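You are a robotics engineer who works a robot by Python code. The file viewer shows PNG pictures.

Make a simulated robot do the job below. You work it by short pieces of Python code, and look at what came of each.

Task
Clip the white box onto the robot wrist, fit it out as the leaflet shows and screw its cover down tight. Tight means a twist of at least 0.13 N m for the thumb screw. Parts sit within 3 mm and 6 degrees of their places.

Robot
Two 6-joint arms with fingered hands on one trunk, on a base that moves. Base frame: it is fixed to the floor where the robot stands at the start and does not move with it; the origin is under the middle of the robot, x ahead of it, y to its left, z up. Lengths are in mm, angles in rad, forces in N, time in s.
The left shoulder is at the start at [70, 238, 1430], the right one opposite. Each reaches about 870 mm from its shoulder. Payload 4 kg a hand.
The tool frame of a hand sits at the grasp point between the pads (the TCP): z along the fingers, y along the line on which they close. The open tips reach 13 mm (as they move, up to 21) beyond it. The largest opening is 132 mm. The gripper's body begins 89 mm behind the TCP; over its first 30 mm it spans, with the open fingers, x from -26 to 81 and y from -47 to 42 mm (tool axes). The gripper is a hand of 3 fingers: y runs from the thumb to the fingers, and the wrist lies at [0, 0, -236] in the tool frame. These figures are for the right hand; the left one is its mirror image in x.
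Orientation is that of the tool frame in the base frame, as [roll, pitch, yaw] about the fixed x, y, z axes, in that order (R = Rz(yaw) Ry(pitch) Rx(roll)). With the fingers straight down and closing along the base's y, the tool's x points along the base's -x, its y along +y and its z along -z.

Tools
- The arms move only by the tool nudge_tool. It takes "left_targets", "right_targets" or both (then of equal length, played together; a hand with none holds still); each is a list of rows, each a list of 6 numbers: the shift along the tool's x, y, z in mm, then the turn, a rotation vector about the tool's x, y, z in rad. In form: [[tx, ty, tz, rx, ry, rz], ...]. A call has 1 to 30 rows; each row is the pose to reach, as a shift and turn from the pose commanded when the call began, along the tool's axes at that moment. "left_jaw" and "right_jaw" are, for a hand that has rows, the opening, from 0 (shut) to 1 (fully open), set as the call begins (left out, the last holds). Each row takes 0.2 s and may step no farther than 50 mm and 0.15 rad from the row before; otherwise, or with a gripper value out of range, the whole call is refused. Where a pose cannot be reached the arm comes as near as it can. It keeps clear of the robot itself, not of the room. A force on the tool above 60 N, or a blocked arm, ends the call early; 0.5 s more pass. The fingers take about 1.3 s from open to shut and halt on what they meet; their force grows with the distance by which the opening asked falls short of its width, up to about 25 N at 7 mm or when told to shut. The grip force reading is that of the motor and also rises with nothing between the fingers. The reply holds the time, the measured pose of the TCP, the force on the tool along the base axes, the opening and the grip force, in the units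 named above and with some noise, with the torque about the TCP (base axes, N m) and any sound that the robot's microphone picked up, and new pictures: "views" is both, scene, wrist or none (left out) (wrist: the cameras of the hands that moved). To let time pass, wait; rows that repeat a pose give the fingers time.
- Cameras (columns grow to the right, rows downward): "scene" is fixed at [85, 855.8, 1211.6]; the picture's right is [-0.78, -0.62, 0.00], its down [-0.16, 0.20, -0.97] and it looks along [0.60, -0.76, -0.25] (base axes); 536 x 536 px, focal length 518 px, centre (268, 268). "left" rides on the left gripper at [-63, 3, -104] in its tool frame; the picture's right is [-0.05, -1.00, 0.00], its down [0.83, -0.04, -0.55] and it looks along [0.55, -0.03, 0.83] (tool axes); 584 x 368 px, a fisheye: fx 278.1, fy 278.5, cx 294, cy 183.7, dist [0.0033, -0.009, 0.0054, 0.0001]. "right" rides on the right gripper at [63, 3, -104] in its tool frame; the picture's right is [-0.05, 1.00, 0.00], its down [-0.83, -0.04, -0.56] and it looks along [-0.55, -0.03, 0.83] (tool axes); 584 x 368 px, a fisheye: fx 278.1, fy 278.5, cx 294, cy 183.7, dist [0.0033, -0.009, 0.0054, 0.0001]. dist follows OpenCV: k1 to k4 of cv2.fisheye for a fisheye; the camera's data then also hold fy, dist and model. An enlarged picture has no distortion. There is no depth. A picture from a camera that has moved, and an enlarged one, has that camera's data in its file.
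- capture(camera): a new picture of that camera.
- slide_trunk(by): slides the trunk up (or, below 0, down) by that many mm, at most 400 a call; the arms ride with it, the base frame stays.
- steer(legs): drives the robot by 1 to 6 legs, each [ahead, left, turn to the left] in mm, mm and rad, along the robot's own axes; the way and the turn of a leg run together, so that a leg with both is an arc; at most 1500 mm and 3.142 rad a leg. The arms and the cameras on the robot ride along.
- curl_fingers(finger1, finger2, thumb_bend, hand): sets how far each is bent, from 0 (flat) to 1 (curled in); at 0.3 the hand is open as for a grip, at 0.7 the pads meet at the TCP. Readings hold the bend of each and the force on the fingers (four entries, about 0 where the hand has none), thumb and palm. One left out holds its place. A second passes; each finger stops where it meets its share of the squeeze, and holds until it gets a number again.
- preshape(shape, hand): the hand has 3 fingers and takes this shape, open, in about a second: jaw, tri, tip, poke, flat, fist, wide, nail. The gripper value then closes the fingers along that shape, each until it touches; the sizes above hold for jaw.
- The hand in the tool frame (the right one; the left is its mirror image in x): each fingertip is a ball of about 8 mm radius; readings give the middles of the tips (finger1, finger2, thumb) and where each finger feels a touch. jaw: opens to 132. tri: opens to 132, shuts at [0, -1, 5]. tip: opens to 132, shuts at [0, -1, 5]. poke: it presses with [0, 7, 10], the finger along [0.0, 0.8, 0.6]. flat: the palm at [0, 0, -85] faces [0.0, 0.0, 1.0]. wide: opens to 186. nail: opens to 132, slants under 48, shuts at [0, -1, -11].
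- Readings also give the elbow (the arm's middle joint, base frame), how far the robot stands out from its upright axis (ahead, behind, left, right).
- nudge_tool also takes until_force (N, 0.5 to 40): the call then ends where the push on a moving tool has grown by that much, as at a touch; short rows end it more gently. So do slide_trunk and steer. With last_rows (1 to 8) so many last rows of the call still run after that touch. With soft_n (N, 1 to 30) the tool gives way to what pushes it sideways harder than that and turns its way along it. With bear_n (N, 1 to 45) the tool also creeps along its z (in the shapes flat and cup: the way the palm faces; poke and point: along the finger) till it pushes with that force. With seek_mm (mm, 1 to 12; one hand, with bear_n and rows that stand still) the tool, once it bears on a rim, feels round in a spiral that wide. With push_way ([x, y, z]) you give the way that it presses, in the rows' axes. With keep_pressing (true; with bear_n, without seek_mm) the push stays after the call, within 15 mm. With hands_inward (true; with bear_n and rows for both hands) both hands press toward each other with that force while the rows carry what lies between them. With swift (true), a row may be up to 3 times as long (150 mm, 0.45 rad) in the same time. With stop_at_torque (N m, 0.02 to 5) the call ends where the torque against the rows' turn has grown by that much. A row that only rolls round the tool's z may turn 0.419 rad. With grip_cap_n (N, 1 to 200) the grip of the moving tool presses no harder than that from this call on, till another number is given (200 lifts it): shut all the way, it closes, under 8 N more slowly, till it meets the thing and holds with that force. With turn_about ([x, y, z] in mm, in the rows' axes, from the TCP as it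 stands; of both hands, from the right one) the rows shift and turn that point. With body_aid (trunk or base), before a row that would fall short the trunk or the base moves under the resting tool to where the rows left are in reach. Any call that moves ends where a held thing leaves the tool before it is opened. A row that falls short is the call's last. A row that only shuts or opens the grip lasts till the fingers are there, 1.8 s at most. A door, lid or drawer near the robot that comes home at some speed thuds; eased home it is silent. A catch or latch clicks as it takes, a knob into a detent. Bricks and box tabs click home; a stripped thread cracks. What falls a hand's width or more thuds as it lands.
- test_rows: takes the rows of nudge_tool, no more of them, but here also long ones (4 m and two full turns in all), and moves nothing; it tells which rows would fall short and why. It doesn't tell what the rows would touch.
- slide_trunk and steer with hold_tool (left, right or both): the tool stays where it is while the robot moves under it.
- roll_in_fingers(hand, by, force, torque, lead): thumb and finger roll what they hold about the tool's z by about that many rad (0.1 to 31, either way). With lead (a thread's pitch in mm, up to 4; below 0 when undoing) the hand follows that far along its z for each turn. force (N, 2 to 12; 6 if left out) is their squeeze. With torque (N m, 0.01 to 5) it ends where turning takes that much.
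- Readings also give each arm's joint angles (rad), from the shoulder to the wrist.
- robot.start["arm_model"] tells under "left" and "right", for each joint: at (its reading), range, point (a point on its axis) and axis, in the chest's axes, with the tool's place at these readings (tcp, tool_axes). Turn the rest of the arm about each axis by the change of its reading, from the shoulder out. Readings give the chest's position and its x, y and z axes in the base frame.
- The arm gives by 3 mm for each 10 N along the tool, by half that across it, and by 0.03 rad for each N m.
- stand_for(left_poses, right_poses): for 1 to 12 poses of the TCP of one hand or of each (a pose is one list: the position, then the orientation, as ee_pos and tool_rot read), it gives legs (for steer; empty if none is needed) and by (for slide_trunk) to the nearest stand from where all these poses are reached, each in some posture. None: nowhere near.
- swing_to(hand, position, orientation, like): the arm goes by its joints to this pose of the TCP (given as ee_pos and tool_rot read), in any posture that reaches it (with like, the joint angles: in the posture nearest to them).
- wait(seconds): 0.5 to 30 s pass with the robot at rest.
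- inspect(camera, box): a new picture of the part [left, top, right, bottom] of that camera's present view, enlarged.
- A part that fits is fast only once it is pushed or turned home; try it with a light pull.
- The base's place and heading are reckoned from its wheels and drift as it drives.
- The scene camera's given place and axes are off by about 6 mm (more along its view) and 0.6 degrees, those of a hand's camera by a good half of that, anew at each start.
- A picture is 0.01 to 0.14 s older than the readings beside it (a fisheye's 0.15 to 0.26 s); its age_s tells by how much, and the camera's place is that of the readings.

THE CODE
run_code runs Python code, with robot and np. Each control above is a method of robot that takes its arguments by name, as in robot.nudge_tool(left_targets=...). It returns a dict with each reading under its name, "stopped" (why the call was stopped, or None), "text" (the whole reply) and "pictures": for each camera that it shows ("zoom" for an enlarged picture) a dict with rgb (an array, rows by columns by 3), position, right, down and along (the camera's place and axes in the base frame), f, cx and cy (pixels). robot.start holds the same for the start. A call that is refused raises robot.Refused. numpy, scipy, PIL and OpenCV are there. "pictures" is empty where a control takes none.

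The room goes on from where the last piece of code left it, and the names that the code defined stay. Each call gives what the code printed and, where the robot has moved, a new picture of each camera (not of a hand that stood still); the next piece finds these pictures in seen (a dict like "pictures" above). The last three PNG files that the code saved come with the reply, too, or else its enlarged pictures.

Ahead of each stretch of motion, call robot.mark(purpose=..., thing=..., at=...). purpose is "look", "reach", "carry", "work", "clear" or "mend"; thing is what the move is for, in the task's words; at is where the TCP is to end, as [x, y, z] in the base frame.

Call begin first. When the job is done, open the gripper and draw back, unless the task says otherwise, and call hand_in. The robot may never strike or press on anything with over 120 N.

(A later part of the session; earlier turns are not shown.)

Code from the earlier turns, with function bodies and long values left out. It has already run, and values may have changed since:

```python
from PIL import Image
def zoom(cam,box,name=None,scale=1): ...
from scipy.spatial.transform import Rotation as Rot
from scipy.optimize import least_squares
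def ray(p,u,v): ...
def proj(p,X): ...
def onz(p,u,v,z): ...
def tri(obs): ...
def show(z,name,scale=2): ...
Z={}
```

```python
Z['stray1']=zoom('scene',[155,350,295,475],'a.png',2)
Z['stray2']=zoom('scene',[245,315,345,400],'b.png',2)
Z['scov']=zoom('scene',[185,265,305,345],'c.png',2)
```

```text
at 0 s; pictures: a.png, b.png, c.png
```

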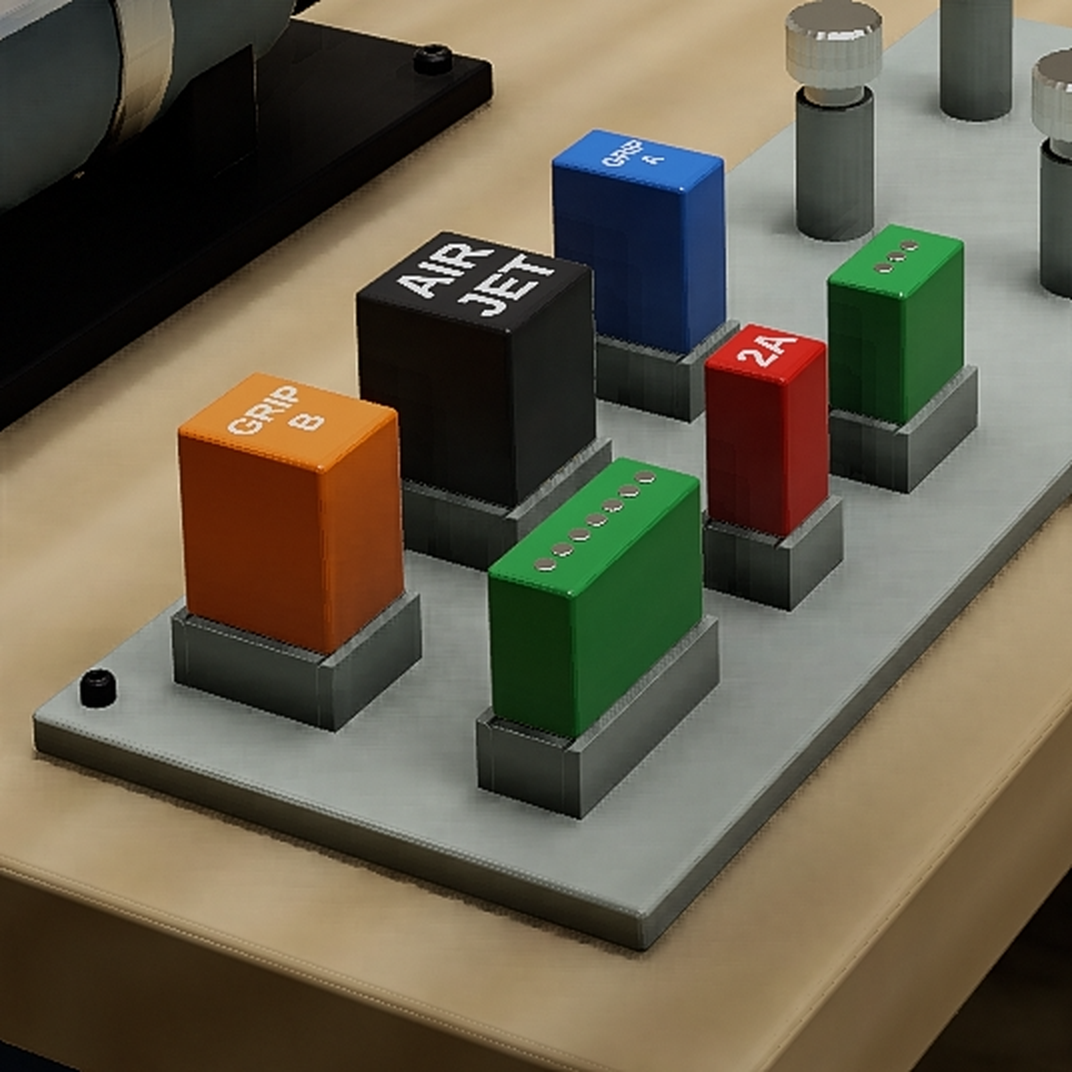

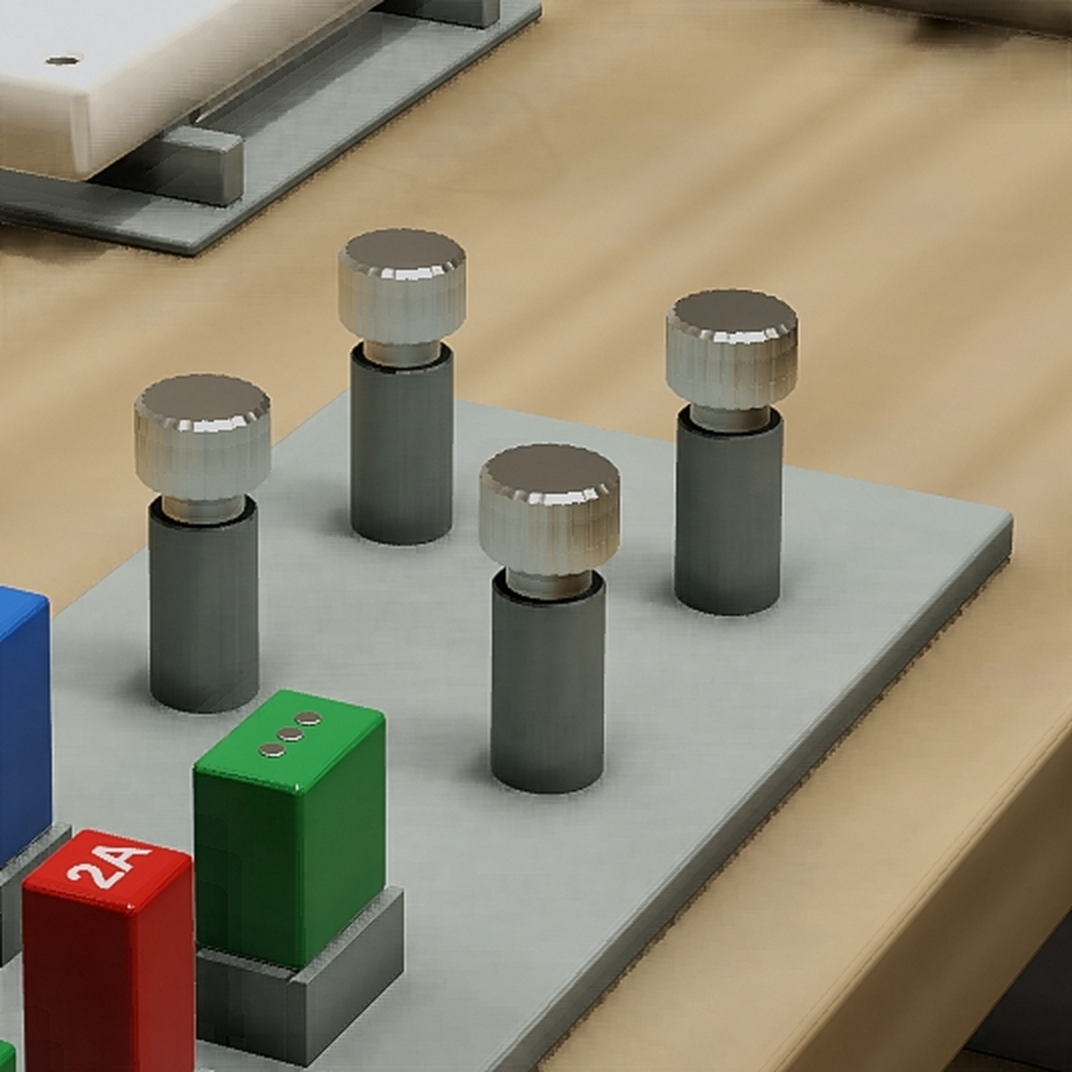

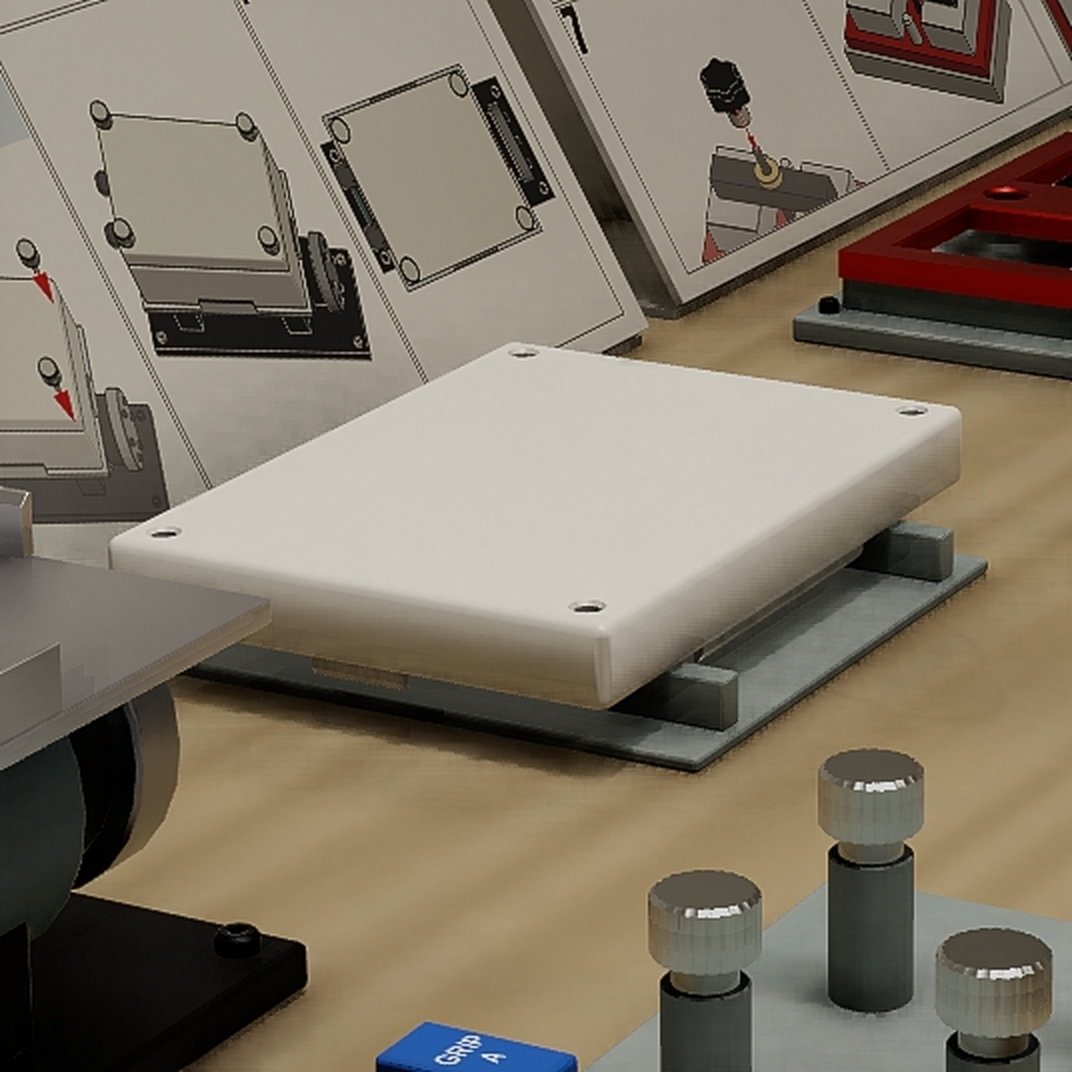

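```python
def O(k,u,v,s=2): return (Z[k],u/s,v/s)
obs={
'or_pp':[O('ltray',134,378),O('stray1',178,432)],
'or_pm':[O('ltray',206,370),O('stray1',257,372)],
'or_mm':[O('ltray',215,495),O('stray1',398,408)],
'or_mp':[O('ltray',146,505),O('stray1',322,470)],
'bk_pp':[O('ltray',309,342),O('stray1',357,293)],
'bk_pm':[O('ltray',402,328),O('stray1',442,231)],
'bk_mm':[O('ltray',402,465),O('stray1',593,265)],
'bk_mp':[O('ltray',312,480),O('stray1',509,332)],
'bl_pp':[O('ltray',520,310),O('stray1',553,160)],
'bl_pm':[O('ltray',573,304),O('stray1',594,129)],
'bl_mm':[O('ltray',565,431),O('stray1',725,157)],
'bl_mp':[O('ltray',513,441),O('stray1',684,191)],
'g7_pp':[O('ltray',155,620),O('stray1',489,571)],
'g7_pm':[O('ltray',272,601),O('stray1',619,457)],
'g7_mm':[O('ltray',275,655),O('stray1',700,476)],
'g7_mp':[O('ltray',162,673),O('stray1',573,595)],
'rd_pp':[O('ltray',357,587),O('stray1',706,363)],
'rd_pm':[O('ltray',403,581),O('stray1',749,323)],
'rd_mm':[O('ltray',404,637),O('stray1',827,340)],
'rd_mp':[O('ltray',359,643),O('stray1',785,381)],
'g3_pp':[O('ltray',485,567),O('stray1',827,278)],
'g3_pm':[O('ltray',561,556),O('stray1',890,224)],
'g3_mm':[O('ltray',557,611),O('stray1',963,238)],
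'g3_mp':[O('ltray',484,623),O('stray1',902,295)],
'sA':[O('ltray',804,330),O('stray2',202,397),O('rtray',893,487)],
'sB':[O('ltray',1040,290),O('stray2',402,248),O('rtray',649,533)],
'sC':[O('ltray',765,557),O('stray2',550,468),O('rtray',1019,317)],
'sD':[O('ltray',976,524),O('stray2',732,311),O('rtray',750,369)],
'tr_pp':[O('ltray',75,347),O('stray1',34,715)],
'tr_mp':[O('ltray',128,737),O('stray1',645,918)],
'tr_mm':[O('ltray',1006,602),O('stray2',1012,513),O('rtray',436,270)],
'tr_pm':[O('ltray',1134,153),O('stray2',348,392),O('rtray',298,584)],
'pl_mm':[O('swr',984,252),O('rtray',888,783)],
'pl_pm':[O('swr',590,179),O('rtray',661,1062)],
'bx_mm':[O('sbox',883,419),O('rbox',216,517)],
'bx_pm':[O('sbox',444,365),O('rbox',243,858)],
'wb_mm':[O('swr',962,473),O('rtray',484,724)],
}
for k,o in obs.items():
    X,e=tri(o); print(k,X,e)
```

```text
or_pp [536.93 471.13 891.57] [2.34 2.34]
or_pm [540.08 450.08 892.43] [1.83 1.83]
or_mm [510.99 445.4  893.55] [1.36 1.36]
or_mp [507.14 466.7  893.05] [1.71 1.71]
bk_pp [547.6  420.   892.49] [2.16 2.16]
bk_pm [552.35 393.51 892.61] [1.71 1.71]
bk_mm [521.08 387.75 893.3 ] [1.77 1.77]
bk_mp [515.84 414.98 893.15] [1.99 1.99]
bl_pp [557.63 359.45 892.34] [2.27 2.27]
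bl_pm [559.95 344.83 892.71] [1.8 1.8]
bl_mm [531.79 339.41 893.05] [1.74 1.74]
bl_mp [528.65 354.66 892.8 ] [1.74 1.74]
g7_pp [476.21 462.05 884.28] [2.34 2.34]
g7_pm [483.82 423.04 884.17] [2.08 2.08]
g7_mm [468.45 420.38 884.88] [2. 2.]
g7_mp [460.97 459.05 884.35] [2.11 2.11]
rd_pp [488.98 395.45 887.93] [2.29 2.29]
rd_pm [491.53 380.77 888.63] [2.08 2.08]
rd_mm [476.2  377.81 889.16] [1.81 1.81]
rd_mp [473.55 392.55 888.47] [1.98 1.98]
g3_pp [496.69 353.33 884.63] [2.29 2.29]
g3_pm [501.11 329.07 884.6 ] [2.07 2.07]
g3_mm [486.06 326.53 885.36] [2.01 2.01]
g3_mp [481.46 350.39 884.96] [1.92 1.92]
sA [552.46 278.89 894.95] [6.24 1.08 6.83]
sB [564.67 214.96 895.01] [5.81 1.15 6.42]
sC [498.73 268.76 895.16] [6.49 1.12 6.71]
sD [510.93 204.88 894.74] [6.15 1.47 6.54]
tr_pp [550.29 492.53 845.1 ] [1.98 1.98]
tr_mp [436.24 471.26 845.03] [2.23 2.23]
tr_mm [492.75 151.02 847.92] [6.34 1.78 6.96]
tr_pm [606.14 173.98 847.7 ] [5.75 0.26 5.98]
pl_mm [634.26 298.34 933.62] [2.55 2.55]
pl_pm [767.61 323.03 933.51] [2.04 2.04]
bx_mm [ 576.38 -243.74  893.16] [3.41 3.41]
bx_pm [ 685.22 -224.34  892.27] [3.62 3.62]
wb_mm [666.31 276.45 853.44] [3.23 3.23]
at 0 s; pictures: none, as the robot has not moved
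```

```python
for n,k,uv,z in [('h_pp','sbox',(198,526),892.5),('h_mp','sbox',(678,594),892.5),('h_mm','sbox',(883,419),892.5),('h_pm','sbox',(444,365),892.5),
  ('c_pp','sbox',(142,538),892.5),('c_mp','sbox',(706,620),892.5),('c_mm','sbox',(929,418),892.5),('c_pm','sbox',(424,355),892.5),
  ('b_pp','sbox',(140,750),841),('b_mp','sbox',(697,836),841),('b_mm','sbox',(914,625),841),
  ('pl_pp','swr',(66,399),933.5),('pl_mp','swr',(508,508),933.5),('pl_mm','swr',(984,252),933.5),('pl_pm','swr',(590,179),933.5),
  ('cv_pp','scov',(166,533),870),('cv_mp','scov',(587,607),870),('cv_mm','scov',(912,411),870),('cv_pm','scov',(523,353),870),('cvbase','scov',(697,770),841)]:
    print(n,onz(Z[k],uv[0]/2,uv[1]/2,z))
Z['shand']=zoom('scene',[160,10,330,185],'a.png',2)
Z['lbase']=zoom('left',[320,60,470,210],'b.png',1.5)
Z['rlegs']=zoom('right',[170,20,584,170],'c.png',2)
```

```text
h_pp [663.15 -71.16 892.5 ]
h_mp [554.98 -91.36 892.5 ]
h_mm [ 583.1  -251.87  892.5 ]
h_pm [ 692.08 -231.42  892.5 ]
c_pp [667.79 -55.4  892.5 ]
c_mp [541.71 -78.23 892.5 ]
c_mm [ 574.81 -259.65  892.5 ]
c_pm [ 701.1  -237.11  892.5 ]
b_pp [670.12 -60.52 841.  ]
b_mp [545.37 -87.19 841.  ]
b_mm [ 573.88 -256.85  841.  ]
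pl_pp [737.25 504.22 933.5 ]
pl_mp [604.87 478.1  933.5 ]
pl_mm [640.05 294.36 933.5 ]
pl_pm [773.   319.86 933.5 ]
cv_pp [818.32 147.19 870.  ]
cv_mp [709.78 125.46 870.  ]
cv_mm [740.61 -36.07 870.  ]
cv_pm [850.33 -14.11 870.  ]
cvbase [676.34 128.48 841.  ]
at 0 s; pictures: a.png, b.png, c.png
```

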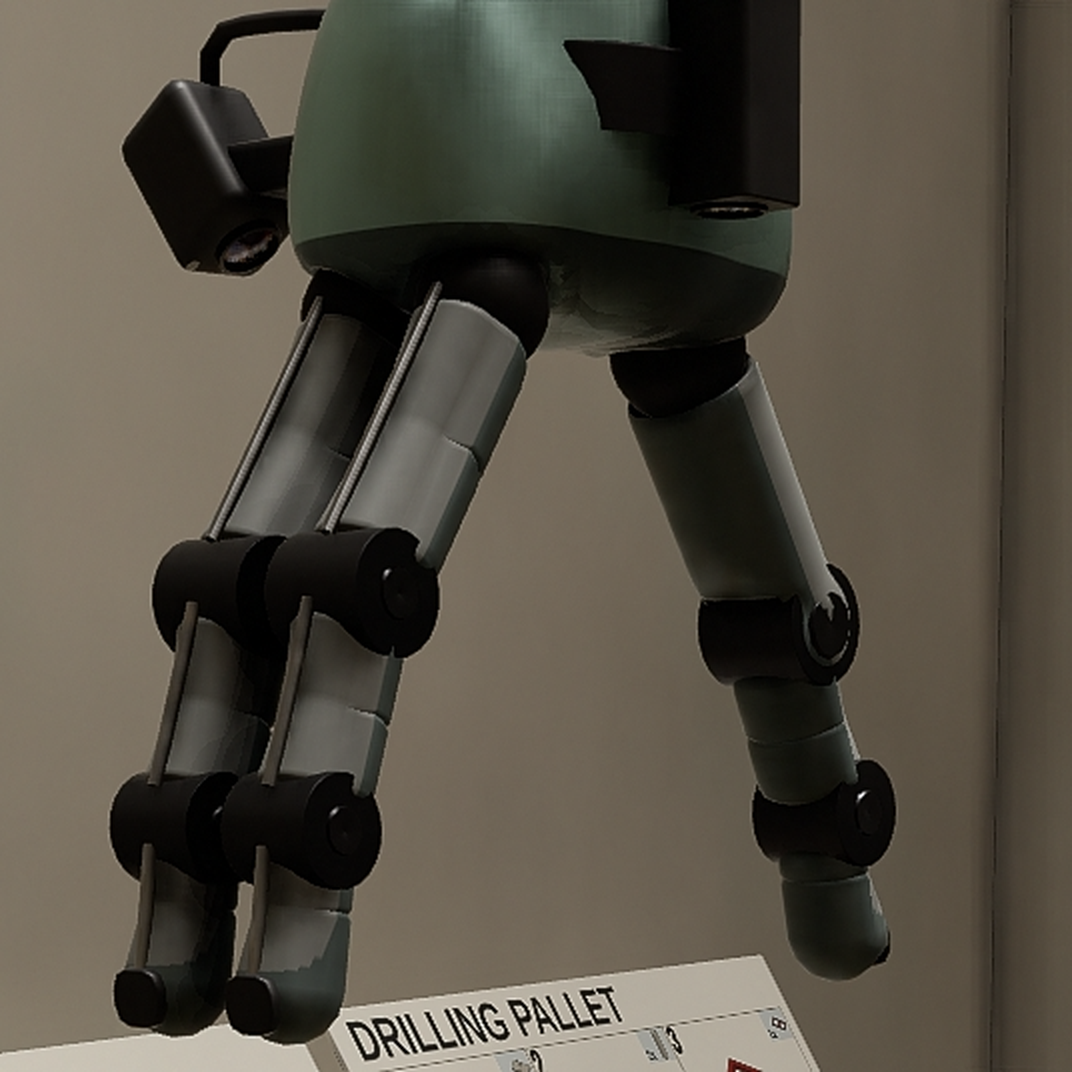

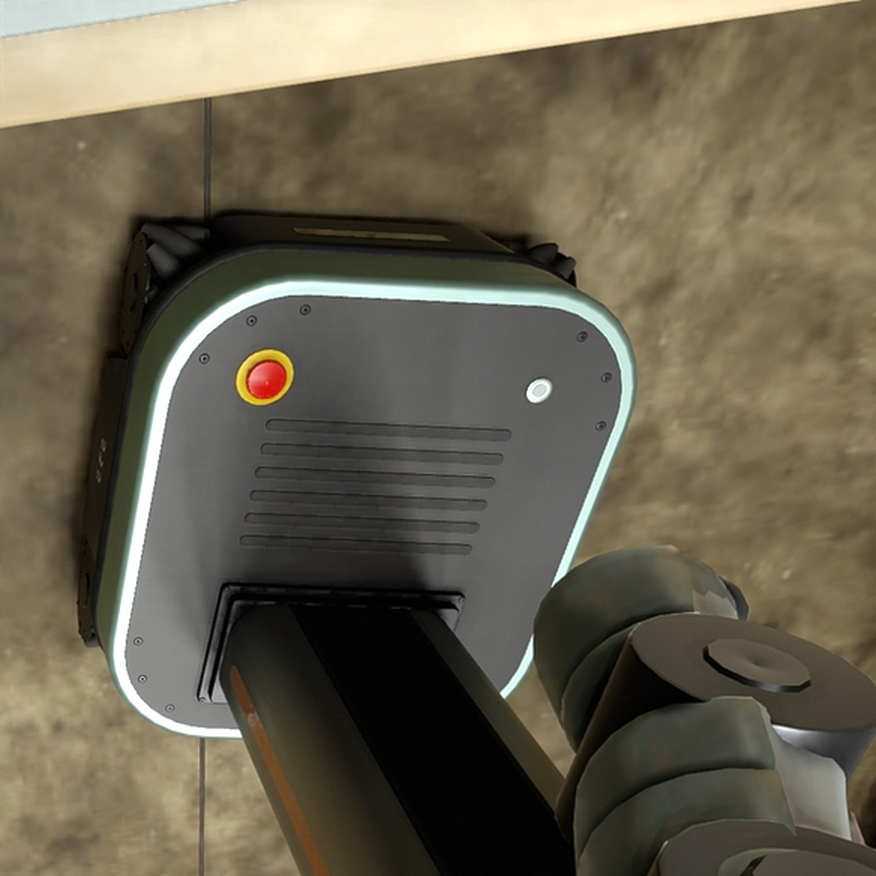

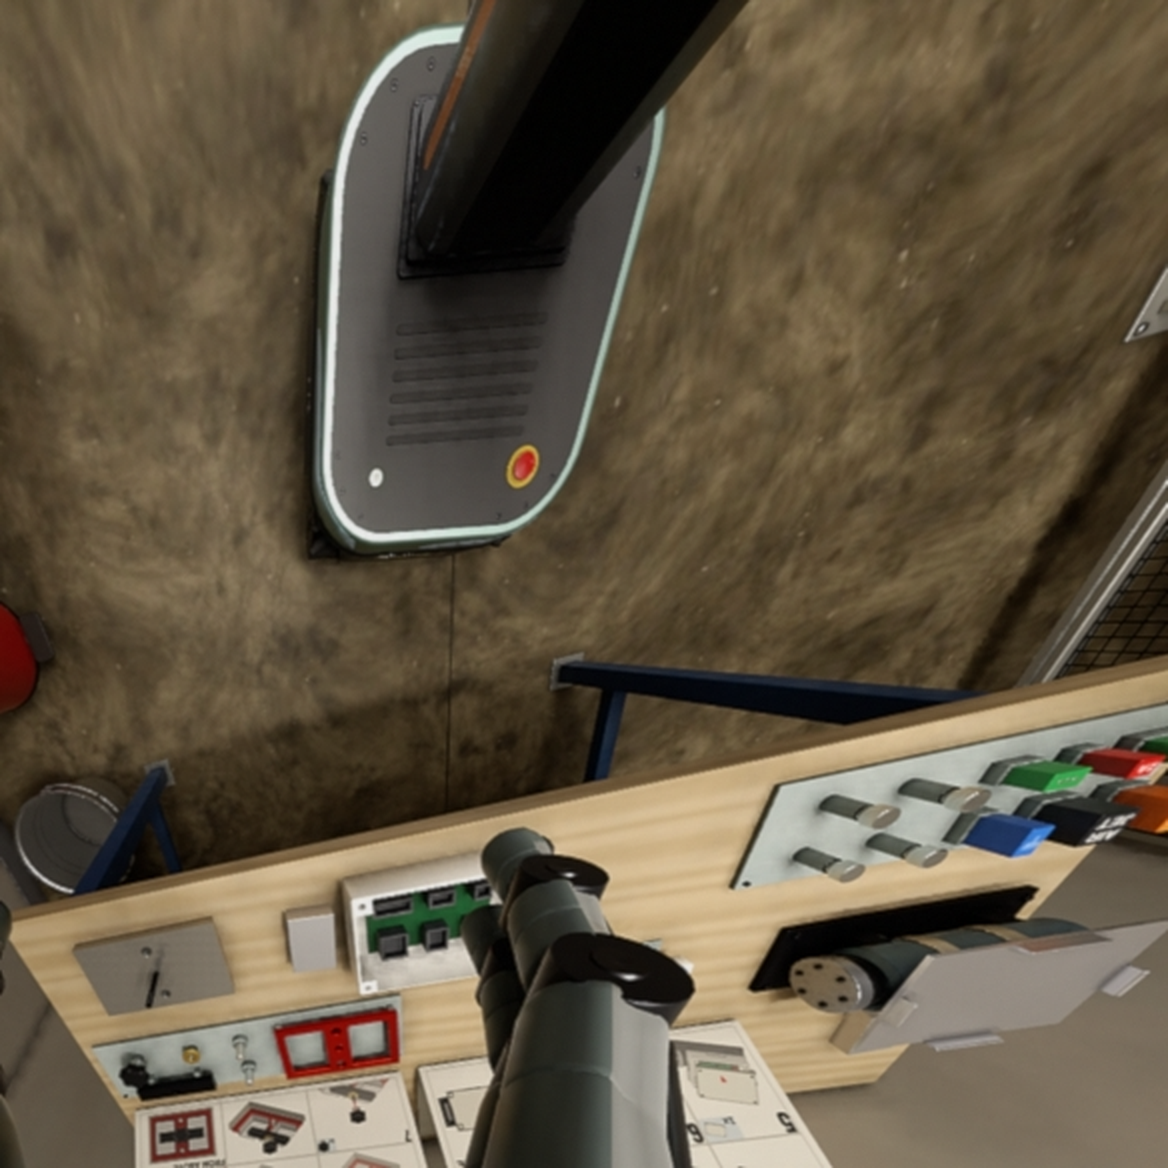

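```python
AM=robot.start['arm_model']['left']
def fk(q,AM=AM):
    R=np.eye(3);t=np.zeros(3); pts=[]
    for i in range(7):
        a=np.array(AM['axis'][i]);p=np.array(AM['point'][i])
        pts.append(R@p+t)
        if np.linalg.norm(a)<.5: continue
        Ri=Rot.from_rotvec(a/np.linalg.norm(a)*(q[i]-AM['at'][i])).as_matrix()
        t=R@(p-Ri@p)+t; R=R@Ri
    return R@np.array(AM['tcp'])+t, R@np.array(AM['tool_axes']).T, pts
rng=np.array(AM['range']); idx=[0,1,3,4,5,6]
def ik(P,Rt,q0):
    def f(x):
        q=np.zeros(7);q[idx]=x; p,R,_=fk(q)
        return np.r_[p-P,200*Rot.from_matrix(R@Rt.T).as_rotvec()]
    s=least_squares(f,np.clip(np.array(q0)[idx],rng[idx,0]+1e-3,rng[idx,1]-1e-3),bounds=(rng[idx,0],rng[idx,1]))
    q=np.zeros(7);q[idx]=s.x
    return q,np.linalg.norm(s.fun)
TH=np.radians(10.3)
def uv(X,th=None):
    th=TH if th is None else th
    X=np.asarray(X,float); c,s=np.cos(th),np.sin(th)
    return np.stack([X[...,0]*c+X[...,1]*s,-X[...,0]*s+X[...,1]*c,X[...,2]],-1)
def xy(U,th=None): return uv(U,-(TH if th is None else th))
print('leaflet',uv(onz(Z['scov'],648/2,328/2,848)),uv(onz(Z['scov'],640/2,345/2,841)),'cover far',uv([850.33,-14.11,870]))
Rt=np.array([[0,-1,0],[-1,0,0],[0,0,-1]]).T  # tool x=-v, y=-u, z down
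print(np.linalg.det(Rt))
T={'boxhi':(582,-266,1030),'box':(582,-266,875),'plate':(746,271,970),'platehi':(746,271,1080),'cover':(776,-83,862),'g7':(542,350,880),'or':(597,357,885),'sD':(540,110,890),'scr1':(801,353,1020),'scr2':(801,190,1020)}
for ub,vb,zc in [(220,-200,1429),(220,-200,1330),(220,-150,1330),(200,-150,1280),(260,-150,1400)]:
    print(ub,vb,zc)
    for k,p in T.items():
        q,e=ik(np.array(p)-[ub,vb,zc],Rt,AM['at'])
        print('  ',k,q,round(e,1),'elbow',fk(q)[2][3]+[ub,vb,zc])
```

```text
leaflet [ 854.26 -267.99  848.  ] [ 859.63 -272.84  841.  ] cover far [ 834.1  -165.92  870.  ]
1.0
220 -200 1429
   boxhi [-1.01  2.57  0.    2.51 -0.96 -0.51  0.38] 260.1 elbow [ 530.78  211.76 1546.99]
   box [-0.02 -0.34  0.    1.42 -2.86  1.49 -0.03] 131.6 elbow [ 310.63  -69.17 1126.77]
   plate [-1.15  2.5   0.    1.5  -0.58  0.38 -0.07] 46.1 elbow [ 533.07  229.88 1507.07]
   platehi [-1.03  2.53  0.    1.39 -0.48  0.7  -0.16] 0.0 elbow [ 527.19  221.04 1540.03]
   cover [-1.15  2.57  0.    1.94 -1.4  -0.31  0.86] 252.6 elbow [ 544.63  211.78 1512.24]
   g7 [-0.32  0.97  0.    1.48 -2.15  1.2  -0.08] 0.0 elbow [ 257.6   300.76 1247.2 ]
   or [-0.06  0.83  0.    1.3  -2.28  1.34 -0.2 ] 0.0 elbow [ 305.03  274.32 1212.7 ]
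   sD [-0.31  0.33  0.    1.97 -2.83  1.64  0.13] 0.0 elbow [ 224.59  140.71 1131.33]
   scr1 [-1.15  2.45  0.    1.23 -0.42  0.56 -0.32] 54.4 elbow [ 524.86  241.3  1503.39]
   scr2 [-1.13  2.57  0.    1.44 -0.05  0.43 -0.49] 62.7 elbow [ 543.04  211.77 1517.05]
220 -200 1330
   boxhi [-0.74  2.57  0.    2.51  1.7   0.33 -2.12] 246.3 elbow [ 490.04  211.75 1509.46]
   box [-1.15  2.57  0.    2.43 -1.   -0.56  0.37] 273.5 elbow [ 544.63  211.78 1413.24]
   plate [-1.06  2.54  0.    1.37 -0.46  0.68 -0.18] 0.0 elbow [ 531.72  219.16 1433.96]
   platehi [-0.77  2.49  0.    1.45 -0.59  0.9  -0.09] 0.0 elbow [ 486.35  230.62 1493.48]
   cover [-1.11  2.57  0.    1.95 -1.51 -0.35  0.98] 212.0 elbow [ 541.17  211.77 1423.34]
   g7 [-0.69  1.57  0.    1.69 -1.66  0.93  0.15] 10.0 elbow [ 310.2   357.74 1311.81]
   or [-0.2   1.15  0.    1.57 -1.99  1.37 -0.  ] 0.0 elbow [ 290.23  329.6  1196.06]
   sD [-0.26  0.51  0.    2.23 -2.63  1.89  0.32] 0.0 elbow [ 243.09  192.44 1052.12]
   scr1 [-1.15  2.52  0.    0.95 -0.29  0.95 -0.42] 10.2 elbow [ 536.33  225.05 1409.53]
   scr2 [-0.9   2.57  0.    1.51 -0.32  0.6  -0.22] 49.0 elbow [ 515.56  211.76 1475.42]
220 -150 1330
   boxhi [-0.78  2.57  0.    2.51  1.67  0.41 -2.1 ] 285.5 elbow [ 496.29  261.75 1502.1 ]
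   box [-1.15  2.57  0.    2.46 -1.05 -0.6   0.4 ] 312.8 elbow [ 544.63  261.78 1413.24]
   plate [-1.    2.57  0.    1.53 -0.48  0.57 -0.09] 14.0 elbow [ 528.88  261.76 1451.85]
   platehi [-0.74  2.57  0.    1.58 -0.56  0.81 -0.01] 5.7 elbow [ 489.21  261.75 1510.4 ]
   cover [-1.1   2.57  0.    2.01 -1.44 -0.41  0.9 ] 244.9 elbow [ 540.07  261.77 1426.3 ]
   g7 [-0.69  1.57  0.    1.85 -1.79  0.93  0.36] 6.1 elbow [ 310.09  407.74 1311.69]
   or [-0.21  1.09  0.    1.72 -2.07  1.43  0.13] 0.0 elbow [ 285.72  371.24 1179.18]
   sD [-1.08  2.57  0.    2.3  -2.71  0.32  2.21] 35.4 elbow [ 538.16  261.77 1431.22]
   scr1 [-1.11  2.57  0.    1.07 -0.29  0.9  -0.35] 7.0 elbow [ 540.67  261.77 1424.72]
   scr2 [-0.84  2.57  0.    1.65 -0.27  0.49 -0.23] 71.0 elbow [ 507.39  261.75 1487.58]
200 -150 1280
   boxhi [-0.6   2.57  0.    2.51  1.39  0.37 -1.73] 285.3 elbow [ 443.96  261.74 1485.31]
   box [-1.02  2.57  0.    2.5  -1.06 -0.55  0.47] 305.3 elbow [ 511.81  261.77 1395.82]
   plate [-0.9   2.57  0.    1.51 -0.46  0.68 -0.11] 18.5 elbow [ 495.68  261.76 1425.23]
   platehi [-0.66  2.57  0.    1.52 -0.5   0.91 -0.07] 16.1 elbow [ 454.6   261.74 1475.6 ]
   cover [-0.99  2.57  0.    2.03 -1.54 -0.37  1.05] 240.3 elbow [ 508.15  261.76 1403.3 ]
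   g7 [-0.52  1.57  0.    1.86 -1.73  1.13  0.33] 14.4 elbow [ 292.97  407.74 1265.85]
   or [-0.79  1.99  0.    1.74 -1.32  0.73  0.24] 0.0 elbow [ 381.11  379.62 1352.21]
   sD [-0.89  2.57  0.    2.34 -2.19  0.29  1.75] 31.3 elbow [ 494.92  261.76 1426.43]
   scr1 [-1.03  2.57  0.    1.03 -0.28  0.99 -0.36] 15.7 elbow [ 512.92  261.77 1393.44]
   scr2 [-0.76  2.57  0.    1.62 -0.26  0.58 -0.23] 77.8 elbow [ 472.76  261.75 1456.33]
260 -150 1400
   boxhi [-1.03  2.57  0.    2.51  1.95  0.51 -2.53] 287.0 elbow [ 572.32  261.77 1514.73]
   box [-0.05 -0.4   0.    1.44 -2.86  1.57 -0.01] 155.7 elbow [ 342.33  -37.98 1104.5 ]
   plate [-1.15  2.57  0.    1.57 -0.52  0.41 -0.05] 7.3 elbow [ 584.26  261.78 1484.38]
   platehi [-0.83  2.51  0.    1.7  -0.73  0.65  0.12] 0.0 elbow [ 536.78  277.09 1554.27]
   cover [-1.15  2.57  0.    2.04 -1.3  -0.37  0.74] 253.7 elbow [ 584.63  261.78 1483.24]
   g7 [-0.66  1.23  0.    1.8  -2.06  1.    0.25] 0.0 elbow [ 285.01  389.26 1297.58]
   or [-0.34  1.    0.    1.66 -2.17  1.29  0.08] 0.0 elbow [ 297.89  356.09 1226.09]
   sD [-0.43  0.25  0.    2.17 -2.86  1.73  0.15] 11.8 elbow [ 225.89  165.08 1105.15]
   scr1 [-1.15  2.52  0.    1.24 -0.37  0.69 -0.29] 7.1 elbow [ 577.18  273.75 1479.91]
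   scr2 [-0.98  2.57  0.    1.7  -0.3   0.34 -0.22] 60.5 elbow [ 566.15  261.76 1527.16]
at 0 s; pictures: none, as the robot has not moved
```

```python
def iks(P,Rt,n=12,seed=0):
    out=[]
    for q2 in (0.3,1.0,2.1):
      for q5,q6 in ((-1.5,1.0),(1.5,-1.0),(-2.5,1.5),(2.5,1.5),(-0.5,0.6)):
        q,e=ik(P,Rt,[-0.3,q2,0,1.6,q5,q6,0])
        if e<0.5 and not any(np.abs(q-o).max()<0.02 for o in out): out.append(q)
    return out
# wrist map over q2,q4
print('wrist y / radial / angle at q1=0')
for q2 in [-0.4,0,0.4,0.8,1.2,1.57,1.9,2.2,2.56]:
    row=[]
    for q4 in [0.4,0.8,1.2,1.6,2.0,2.3,2.5]:
        w=fk([0,q2,0,q4,0,0,0])[2][5]; row.append('%4d/%3d/%4d'%(w[1],np.hypot(w[0]-67,w[2]),np.degrees(np.arctan2(w[2],w[0]-67))))
    print('%5.2f'%q2,'  '.join(row))
def rpy(R): return Rot.from_matrix(R).as_euler('xyz')
def Rdown(psi):  # tool y points along base angle psi
    y=np.array([np.cos(psi),np.sin(psi),0]); z=np.array([0,0,-1.]); return np.array([np.cross(y,z),y,z]).T
RD=Rdown(TH+np.pi)
def P(k): return list(xy(T[k]))+list(rpy(RD))
for ks in (list(T),['boxhi','box','plate','platehi'],['plate','platehi','g7','or','sD','scr1','scr2'],['plate','platehi','g7','or','sD','scr1','scr2','cover']):
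    r=robot.stand_for(left_poses=[P(k) for k in ks]); print(ks,r['text'])
```

```text
wrist y / radial / angle at q1=0
-0.40   -5/586/ -77    18/567/ -65    57/528/ -53   104/467/ -42   152/384/ -30   185/309/ -22   203/254/ -17
 0.00  237/634/ -78   237/608/ -67   237/558/ -55   237/485/ -44   237/393/ -33   237/314/ -24   237/257/ -19
 0.40  479/586/ -77   456/567/ -65   417/528/ -53   370/467/ -42   321/384/ -30   288/309/ -22   270/254/ -17
 0.80  684/450/ -73   640/456/ -58   569/448/ -45   482/419/ -34   392/361/ -24   332/299/ -17   298/249/ -13
 1.20  817/257/ -60   760/310/ -40   668/354/ -27   555/367/ -19   438/338/ -13   360/289/  -9   317/244/  -7
 1.57  859/125/   0   798/235/   0   699/313/   0   578/346/   0   453/329/   0   369/285/   0   322/242/   0
 1.90  826/237/  58   768/297/  37   675/347/  25   560/363/  17   442/336/  12   362/288/   8   318/244/   6
 2.20  740/388/  71   691/406/  54   611/415/  41   513/400/  30   412/353/  21   344/295/  15   306/248/  12
 2.56  579/535/  76   545/525/  63   491/498/  51   424/448/  39   356/375/  28   310/306/  21   284/253/  16
['boxhi', 'box', 'plate', 'platehi', 'cover', 'g7', 'or', 'sD', 'scr1', 'scr2'] legs: None
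by: None
['boxhi', 'box', 'plate', 'platehi'] legs: None
by: None
['plate', 'platehi', 'g7', 'or', 'sD', 'scr1', 'scr2'] legs: [[150.0, 75.0, 0.0], [0.0, 0.0, -0.262]]
by: 0.0
['plate', 'platehi', 'g7', 'or', 'sD', 'scr1', 'scr2', 'cover'] legs: [[225.0, -75.0, 0.0]]
by: 0.0
at 0 s; pictures: scene
```

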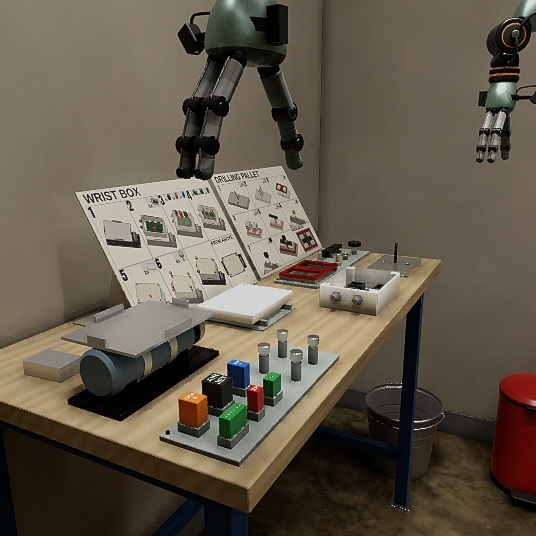

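```python
S0=np.array([67,237.2,0.7])
q4s=np.linspace(0.0,2.7,271); W=np.array([fk([0,0,0,a,0,0,0])[2][5]-S0 for a in q4s]); Dw=np.linalg.norm(W,axis=1)
i0=np.argmax(Dw)
_,R0,_=fk(np.zeros(7))
def axes0():
    R=np.eye(3);out=[]
    for i in range(7):
        a=np.array(AM['axis'][i]); out.append(R@a)
        if np.linalg.norm(a)>.5: R=R@Rot.from_rotvec(a/np.linalg.norm(a)*(0-AM['at'][i])).as_matrix()
    return np.array(out)
A0=axes0(); print(A0,R0)
def Rx(a): c,s=np.cos(a),np.sin(a); return np.array([[1,0,0],[0,c,-s],[0,s,c]])
def Ry(a): c,s=np.cos(a),np.sin(a); return np.array([[c,0,s],[0,1,0],[-s,0,c]])
def Rz(a): c,s=np.cos(a),np.sin(a); return np.array([[c,-s,0],[s,c,0],[0,0,1]])
```

```text
[[ 0. -1. -0.]
 [ 1.  0.  0.]
 [ 0.  0.  0.]
 [-0. -1. -0.]
 [-0. -0.  1.]
 [ 0. -1. -0.]
 [-0. -0.  1.]] [[-0.  1.  0.]
 [ 1.  0.  0.]
 [ 0.  0. -1.]]
at 0 s; pictures: none, as the robot has not moved
```

```python
def wrap(a): return (a+np.pi)%(2*np.pi)-np.pi
def cik(P,Rt,up,flip=False):
    w=P-236.3*Rt[:,2]-S0; d=np.linalg.norm(w)
    if d>Dw[i0] or d<Dw[-1]: return None
    q4=np.interp(-d,-Dw[i0:],q4s[i0:]); a=np.interp(q4,q4s,W[:,0]); L=-np.interp(q4,q4s,W[:,2])
    if abs(w[1])>abs(L): return None
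    q2=np.arcsin(w[1]/L)
    if up: q2=np.pi-q2
    q1=wrap(np.arctan2(w[2],w[0])-np.arctan2(-L*np.cos(q2),a))
    M=(Ry(-q1)@Rx(q2)@Ry(-q4)).T@Rt@R0.T   # Rz(q5)Ry(-q6)Rz(q7)
    b=np.arccos(np.clip(M[2,2],-1,1)); q5=np.arctan2(M[1,2],M[0,2]); q7=np.arctan2(M[2,1],-M[2,0]); q6=-b
    if not flip: q5=wrap(q5+np.pi); q6=b; q7=wrap(q7+np.pi)
    return np.array([q1,q2,0,q4,q5,q6,q7])
print(cik(np.array(AM['tcp']),np.array(AM['tool_axes']).T,True),AM['at'])
def marg(q):
    if q is None: return -1
    m=np.minimum(q-rng[:,0],rng[:,1]-q)[idx].min()
    return min(m,abs(q[1]-np.pi/2)-0.1,q[3]-0.35,abs(q[5])-0.2)
def qat(U,st,up,flip=False,psi=np.pi):  # table frame; st=(u,v,heading rel table,chest z)
    Rb=Rz(-st[2]); return cik(Rb@(np.array(U,float)-[st[0],st[1],st[3]]),Rb@Rdown(psi),up,flip)
work=[(542,360,880),(597,365,885),(542,360,1030),(597,365,1030),(540,110,885),(597,110,885),(540,110,1040),(801,353,995),(801,190,995),(801,190,1050),(801,353,1050),(691,190,1050),(691,353,995),(770,230,965),(770,315,965),(725,230,965)]
cov=[(776,-83,860),(776,-83,960),(760,100,1040)]
import itertools,time
def search(pts,up,flip,psi):
    res=[]
    for ub,vb,h,zc in itertools.product(range(140,341,40),range(-500,201,50),np.radians(range(-40,41,10)),(1290,1360,1430,1480)):
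        m=9
        for p in pts:
            m=min(m,marg(qat(p,(ub,vb,h,zc),up,flip,psi)))
            if m<0: break
        if m>0: res.append((round(m,2),ub,vb,round(np.degrees(h)),zc))
    return sorted(res,reverse=True)
for nm,pts in (('work',work),('work+cover',cov+work)):
    for up,flip,psi in ((True,False,np.pi),(False,False,np.pi),(False,True,0.)):
        r=search(pts,up,flip,psi); print(nm,up,flip,len(r),r[:8])
```

```text
[-0.28  1.96  0.    1.93 -1.3   1.17 -1.21] [-0.29164, 1.96925, 0.0, 1.93016, -1.29852, 1.15838, -1.20934]
work True False 0 []
work False False 0 []
work False True 1 [(np.float64(0.02), 140, 0, -10, 1480)]
work+cover True False 0 []
work+cover False False 0 []
work+cover False True 0 []
at 0 s; pictures: none, as the robot has not moved
```

```python
def rmap(up,flip,psi,dz):
    print('up',up,'flip',flip,'tcp z - chest',dz)
    print('     y:',' '.join('%4d'%y for y in range(100,801,50)))
    for x in range(700,199,-50):
        print('x %4d: '%x,' '.join((lambda m:'   .' if m<0 else '%4d'%(m*100))(marg(cik(np.array([x,y,dz],float),Rdown(psi),up,flip))) for y in range(100,801,50)))
for dz in (-600,-480,-400):
    rmap(False,False,np.pi,dz); rmap(False,True,0,dz)
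for dz in (-480,-380,-280): rmap(True,False,np.pi,dz)
```

```text
.    .
x  550:    16   24   33   42   45   37   22    .    .    .    .    .    .    .    .
x  500:    12   22   32   42   53   59   63   49   26    .    .    .    .    .    .
x  450:     8   19   31   43   51   54   58   63   62   39    .    .    .    .    .
x  400:     3   15   29   43   49   53   57   63   68   66   41    .    .    .    .
x  350:     .   12   27   44   50   54   61   67   73   72   64   33    .    .    .
x  300:     .    7   26   44   53   59   67   75   68   62   59   55    9    .    .
x  250:     .    3   24   45   58   63   61   59   58   52   49   50   36    .    .
x  200:     .    .   22   46   48   46   43   40   39   40   39   42   47    .    .
up False flip False tcp z - chest -480
     y:  100  150  200  250  300  350  400  450  500  550  600  650  700  750  800
x  700:     .    .    .    .    .    .    .    .    .    .    .    .    .    .    .
x  650:     .    .    .    .    .    .    .    .    .    .    .    .    .    .    .
x  600:     .    .    .    .    .    .    .    .    .    .    .    .    .    .    .
x  550:     .    .    .    .    .    .    2    9   12   11    .    .    .    .    .
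x  500:     3    .    .    .    .    1   12   20   26   29   27    .    .    .    .
x  450:     .    1    .    .    .    9   23   33   39   45   47   39    .    .    .
x  400:     .    4    .    .    .   18   30   40   48   54   52   52   31    .    .
x  350:     .    .    .    .    4   27   41   51   38   32   31   35   41    6    .
x  300:     .    .    .    .   10   36   43   18    .    .    .    4   22   35    .
x  250:     .    .    .    .   14   25    .    .    .    .    .    .    .   19    .
x  200:     .    .    .    .   10   16    .    .    .    .    .    .    .    .   20
up False flip True tcp z - chest -480
     y:  100  150  200  250  300  350  400  450  500  550  600  650  700  750  800
x  700:     .    .    .    .    .    .    .    .    .    .    .    .    .    .    .
x  650:     .    .   10   12    4    .    .    .    .    .    .    .    .    .    .
x  600:    14   23   32   36   37   40   45   27    .    .    .    .    .    .    .
x  550:     9   20   25   24   25   28   32   38   45   25    .    .    .    .    .
x  500:     3   16   17   17   18   22   27   32   38   44   37    .    .    .    .
x  450:     .   11   13   12   14   19   26   33   39   45   49   39    .    .    .
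x  400:     .    4   11    9   13   20   30   40   48   54   52   52   31    .    .
x  350:     .    .   11   10   15   26   41   51   38   32   31   35   41    6    .
x  300:     .    .   15   12   21   36   43   18    .    .    .    4   22   35    .
x  250:     .    .   10   18   20   25    .    .    .    .    .    .    .   19    .
x  200:     .    .    3    8   10   16    .    .    .    .    .    .    .    .   20
up False flip False tcp z - chest -400
     y:  100  150  200  250  300  350  400  450  500  550  600  650  700  750  800
x  700:     .    .    .    .    .    .    .    .    .    .    .    .    .    .    .
x  650:     .    .    .    .    .    .    .    .    .    .    .    .    .    .    .
x  600:     .    .    .    .    .    .    .    1    1    .    .    .    .    .    .
x  550:     3    .    .    .    .    .    7   14   18   18   11    .    .    .    .
x  500:     .    .    .    .    .    0    7   13   20   26   32   26    .    .    .
x  450:     .    .    .    .    .    .    8   17   25   31   35   38   28    .    .
x  400:     .    .    .    .    .    2   17   32   37   30   29   33   40   10    .
x  350:     .    .    .    .    .   15   37    .    .    .    .    .   14   31    .
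x  300:     .    .    .    .    4   18    .    .    .    .    .    .    .    0   15
x  250:     .    .    .    .    0    .    .    .    .    .    .    .    .    .    8
x  200:     .    .    .    .    .    .    .    .    .    .    .    .    .    .    .
up False flip True tcp z - chest -400
     y:  100  150  200  250  300  350  400  450  500  550  600  650  700  750  800
x  700:     .    .    .    .    .    .    .    .    .    .    .    .    .    .    .
x  650:    16   24   29   29   30   34   21    .    .    .    .    .    .    .    .
x  600:    11   15   13   12   14   16   21   27   36    .    .    .    .    .    .
x  550:     5    4    2    1    3    6   11   16   23   30   23    .    .    .    .
x  500:     .    .    .    .    .    0    6   13   19   25   31   31    .    .    .
x  450:     .    .    .    .    .    .    7   17   25   30   34   37   28    .    .
x  400:     .    .    .    .    .    2   17   32   37   30   29   33   40   10    .
x  350:     .    .    .    .    .   15   37    .    .    .    .    .   14   31    .
x  300:     .    .    .    .    4   18    .    .    .    .    .    .    .    0   15
x  250:     .    .    .    .    0    .    .    .    .    .    .    .    .    .    8
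x  200:     .    .    .    .    .    .    .    .    .    .    .    .    .    .    .
up True flip False tcp z - chest -480
     y:  100  150  200  250  300  350  400  450  500  550  600  650  700  750  800
x  700:     .    .    .    .    .    .    .    .    .    .    .    .    .    .    .
x  650:     .    .    .    .    .    .    .    .    .    .    .    .    .    .    .
x  600:     .    .    .    .    .    .    .    .    .    .    .    .    .    .    .
x  550:     .    .    .    .    .    .    .    .    .    .    .    .    .    .    .
x  500:     .    .    .    .    .    .    .    .    .    .    .    .    .    .    .
x  450:     .    .    .    .    .    .    .    .    .    .    .    .    .    .    .
x  400:     .    .    .    .    .    .    .    .    .    .    .    .    .    .    .
x  350:     .    .    .    .    .    .    .    2    5    5    .    .    .    .    .
x  300:     .    .    .    .    .    .    2   15    .    .    .    4    .    .    .
x  250:     .    .    .    .    .    .    .    .    .    .    .    .    .    .    .
x  200:     .    .    .    .    .    .    .    .    .    .    .    .    .    .    .
up True flip False tcp z - chest -380
     y:  100  150  200  250  300  350  400  450  500  550  600  650  700  750  800
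x  700:     .    .    .    .    .    .    .    .    .    .    .    .    .    .    .
x  650:     .    .    .    .    .    .    .    .    .    .    .    .    .    .    .
x  600:     .    .    .    .    .    .    .    .    .    .    .    .    .    .    .
x  550:     .    .    .    .    .    .    .    .    .    .    .    .    .    .    .
x  500:     .    .    .    .    .    .    .    4    8    3    .    .    .    .    .
x  450:     .    .    .    .    .    .    5   19   23   20   13    0    .    .    .
x  400:     .    .    .    .    .    2   25   37   30   22   22   26    4    .    .
x  350:     .    .    .    .    .   24   26    .    .    .    .    .    3    1    .
x  300:     .    .    .    .    7   13    .    .    .    .    .    .    .    .    .
x  250:     .    .    .    .    .    .    .    .    .    .    .    .    .    .    .
x  200:     .    .    .    .    .    .    .    .    .    .    .    .    .    .    .
up True flip False tcp z - chest -280
     y:  100  150  200  250  300  350  400  450  500  550  600  650  700  750  800
x  700:     .    .    .    .    .    .    .    .    .    .    .    .    .    .    .
x  650:     .    .    .    .    .    .    .    .    .    .    .    .    .    .    .
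x  600:     .    .    .    .    .    .    .    .    .    .    .    .    .    .    .
x  550:     .    .    .    .    .    .    .    .    4   10    1    .    .    .    .
x  500:     .    .    .    .    .    .    .   10   19   25   25   11    .    .    .
x  450:     .    .    .    .    .    .   14   30   42   40   38   39   17    .    .
x  400:     .    .    .    .    .   14   43   15    .    .    .    0   21   18    .
x  350:     .    .    .    .    1   18    .    .    .    .    .    .    .    2    .
x  300:     .    .    .    .    .    .    .    .    .    .    .    .    .    .    .
x  250:     .    .    .    .    .    .    .    .    .    .    .    .    .    .    .
x  200:     .    .    .    .    .    .    .    .    .    .    .    .    .    .    .
at 0 s; pictures: none, as the robot has not moved
```

```python
work=[(542,360,875),(597,365,885),(542,360,950),(597,365,950),(540,110,885),(597,110,885),(540,110,960),(640,330,1040),(640,140,1050),(801,353,995),(801,190,995),(801,190,1050),(801,353,1050),(691,190,1050),(691,353,995),(770,230,965),(770,315,965),(725,230,965)]
res=[]
for ub,vb,h,zc in itertools.product(range(140,301,15),range(-350,101,25),np.radians(range(-20,21,5)),(1420,1450,1480)):
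    m=9
    for p in work:
        m=min(m,marg(qat(p,(ub,vb,h,zc),False,True,0.)))
        if m<0.05: break
    if m>0.05:
        mc=max((min(marg(qat(p,(ub,vb,h,z2),False,True,0.)) for p in cov[:2]),z2) for z2 in (1300,1350,1400,1450))
        res.append((round(float(m),2),ub,vb,round(np.degrees(h)),zc,round(float(mc[0]),2),mc[1]))
res.sort(reverse=True); print(len(res)); print(*res[:12],sep='\n'); print()
print(*sorted(res,key=lambda r:-min(r[0],r[5]))[:12],sep='\n')
```

```text
14
(0.14, 275, -225, 0, 1480, 0.15, 1450)
(0.12, 275, -200, 0, 1480, 0.09, 1450)
(0.11, 230, -175, -5, 1480, 0.17, 1450)
(0.11, 230, -200, -5, 1480, 0.23, 1450)
(0.1, 215, -175, -5, 1480, 0.19, 1450)
(0.1, 185, -150, -10, 1480, 0.26, 1450)
(0.09, 260, -200, 0, 1480, 0.1, 1450)
(0.08, 290, -250, 5, 1450, 0.1, 1450)
(0.07, 290, -225, 5, 1480, 0.04, 1450)
(0.07, 245, -200, 0, 1480, 0.12, 1450)
(0.07, 185, -125, -10, 1480, 0.21, 1450)
(0.06, 260, -225, 0, 1480, 0.16, 1450)

(0.14, 275, -225, 0, 1480, 0.15, 1450)
(0.11, 230, -175, -5, 1480, 0.17, 1450)
(0.11, 230, -200, -5, 1480, 0.23, 1450)
(0.1, 215, -175, -5, 1480, 0.19, 1450)
(0.1, 185, -150, -10, 1480, 0.26, 1450)
(0.12, 275, -200, 0, 1480, 0.09, 1450)
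(0.09, 260, -200, 0, 1480, 0.1, 1450)
(0.08, 290, -250, 5, 1450, 0.1, 1450)
(0.07, 245, -200, 0, 1480, 0.12, 1450)
(0.07, 185, -125, -10, 1480, 0.21, 1450)
(0.06, 260, -225, 0, 1480, 0.16, 1450)
(0.06, 170, -125, -10, 1480, 0.21, 1400)
at 0 s; pictures: none, as the robot has not moved
```

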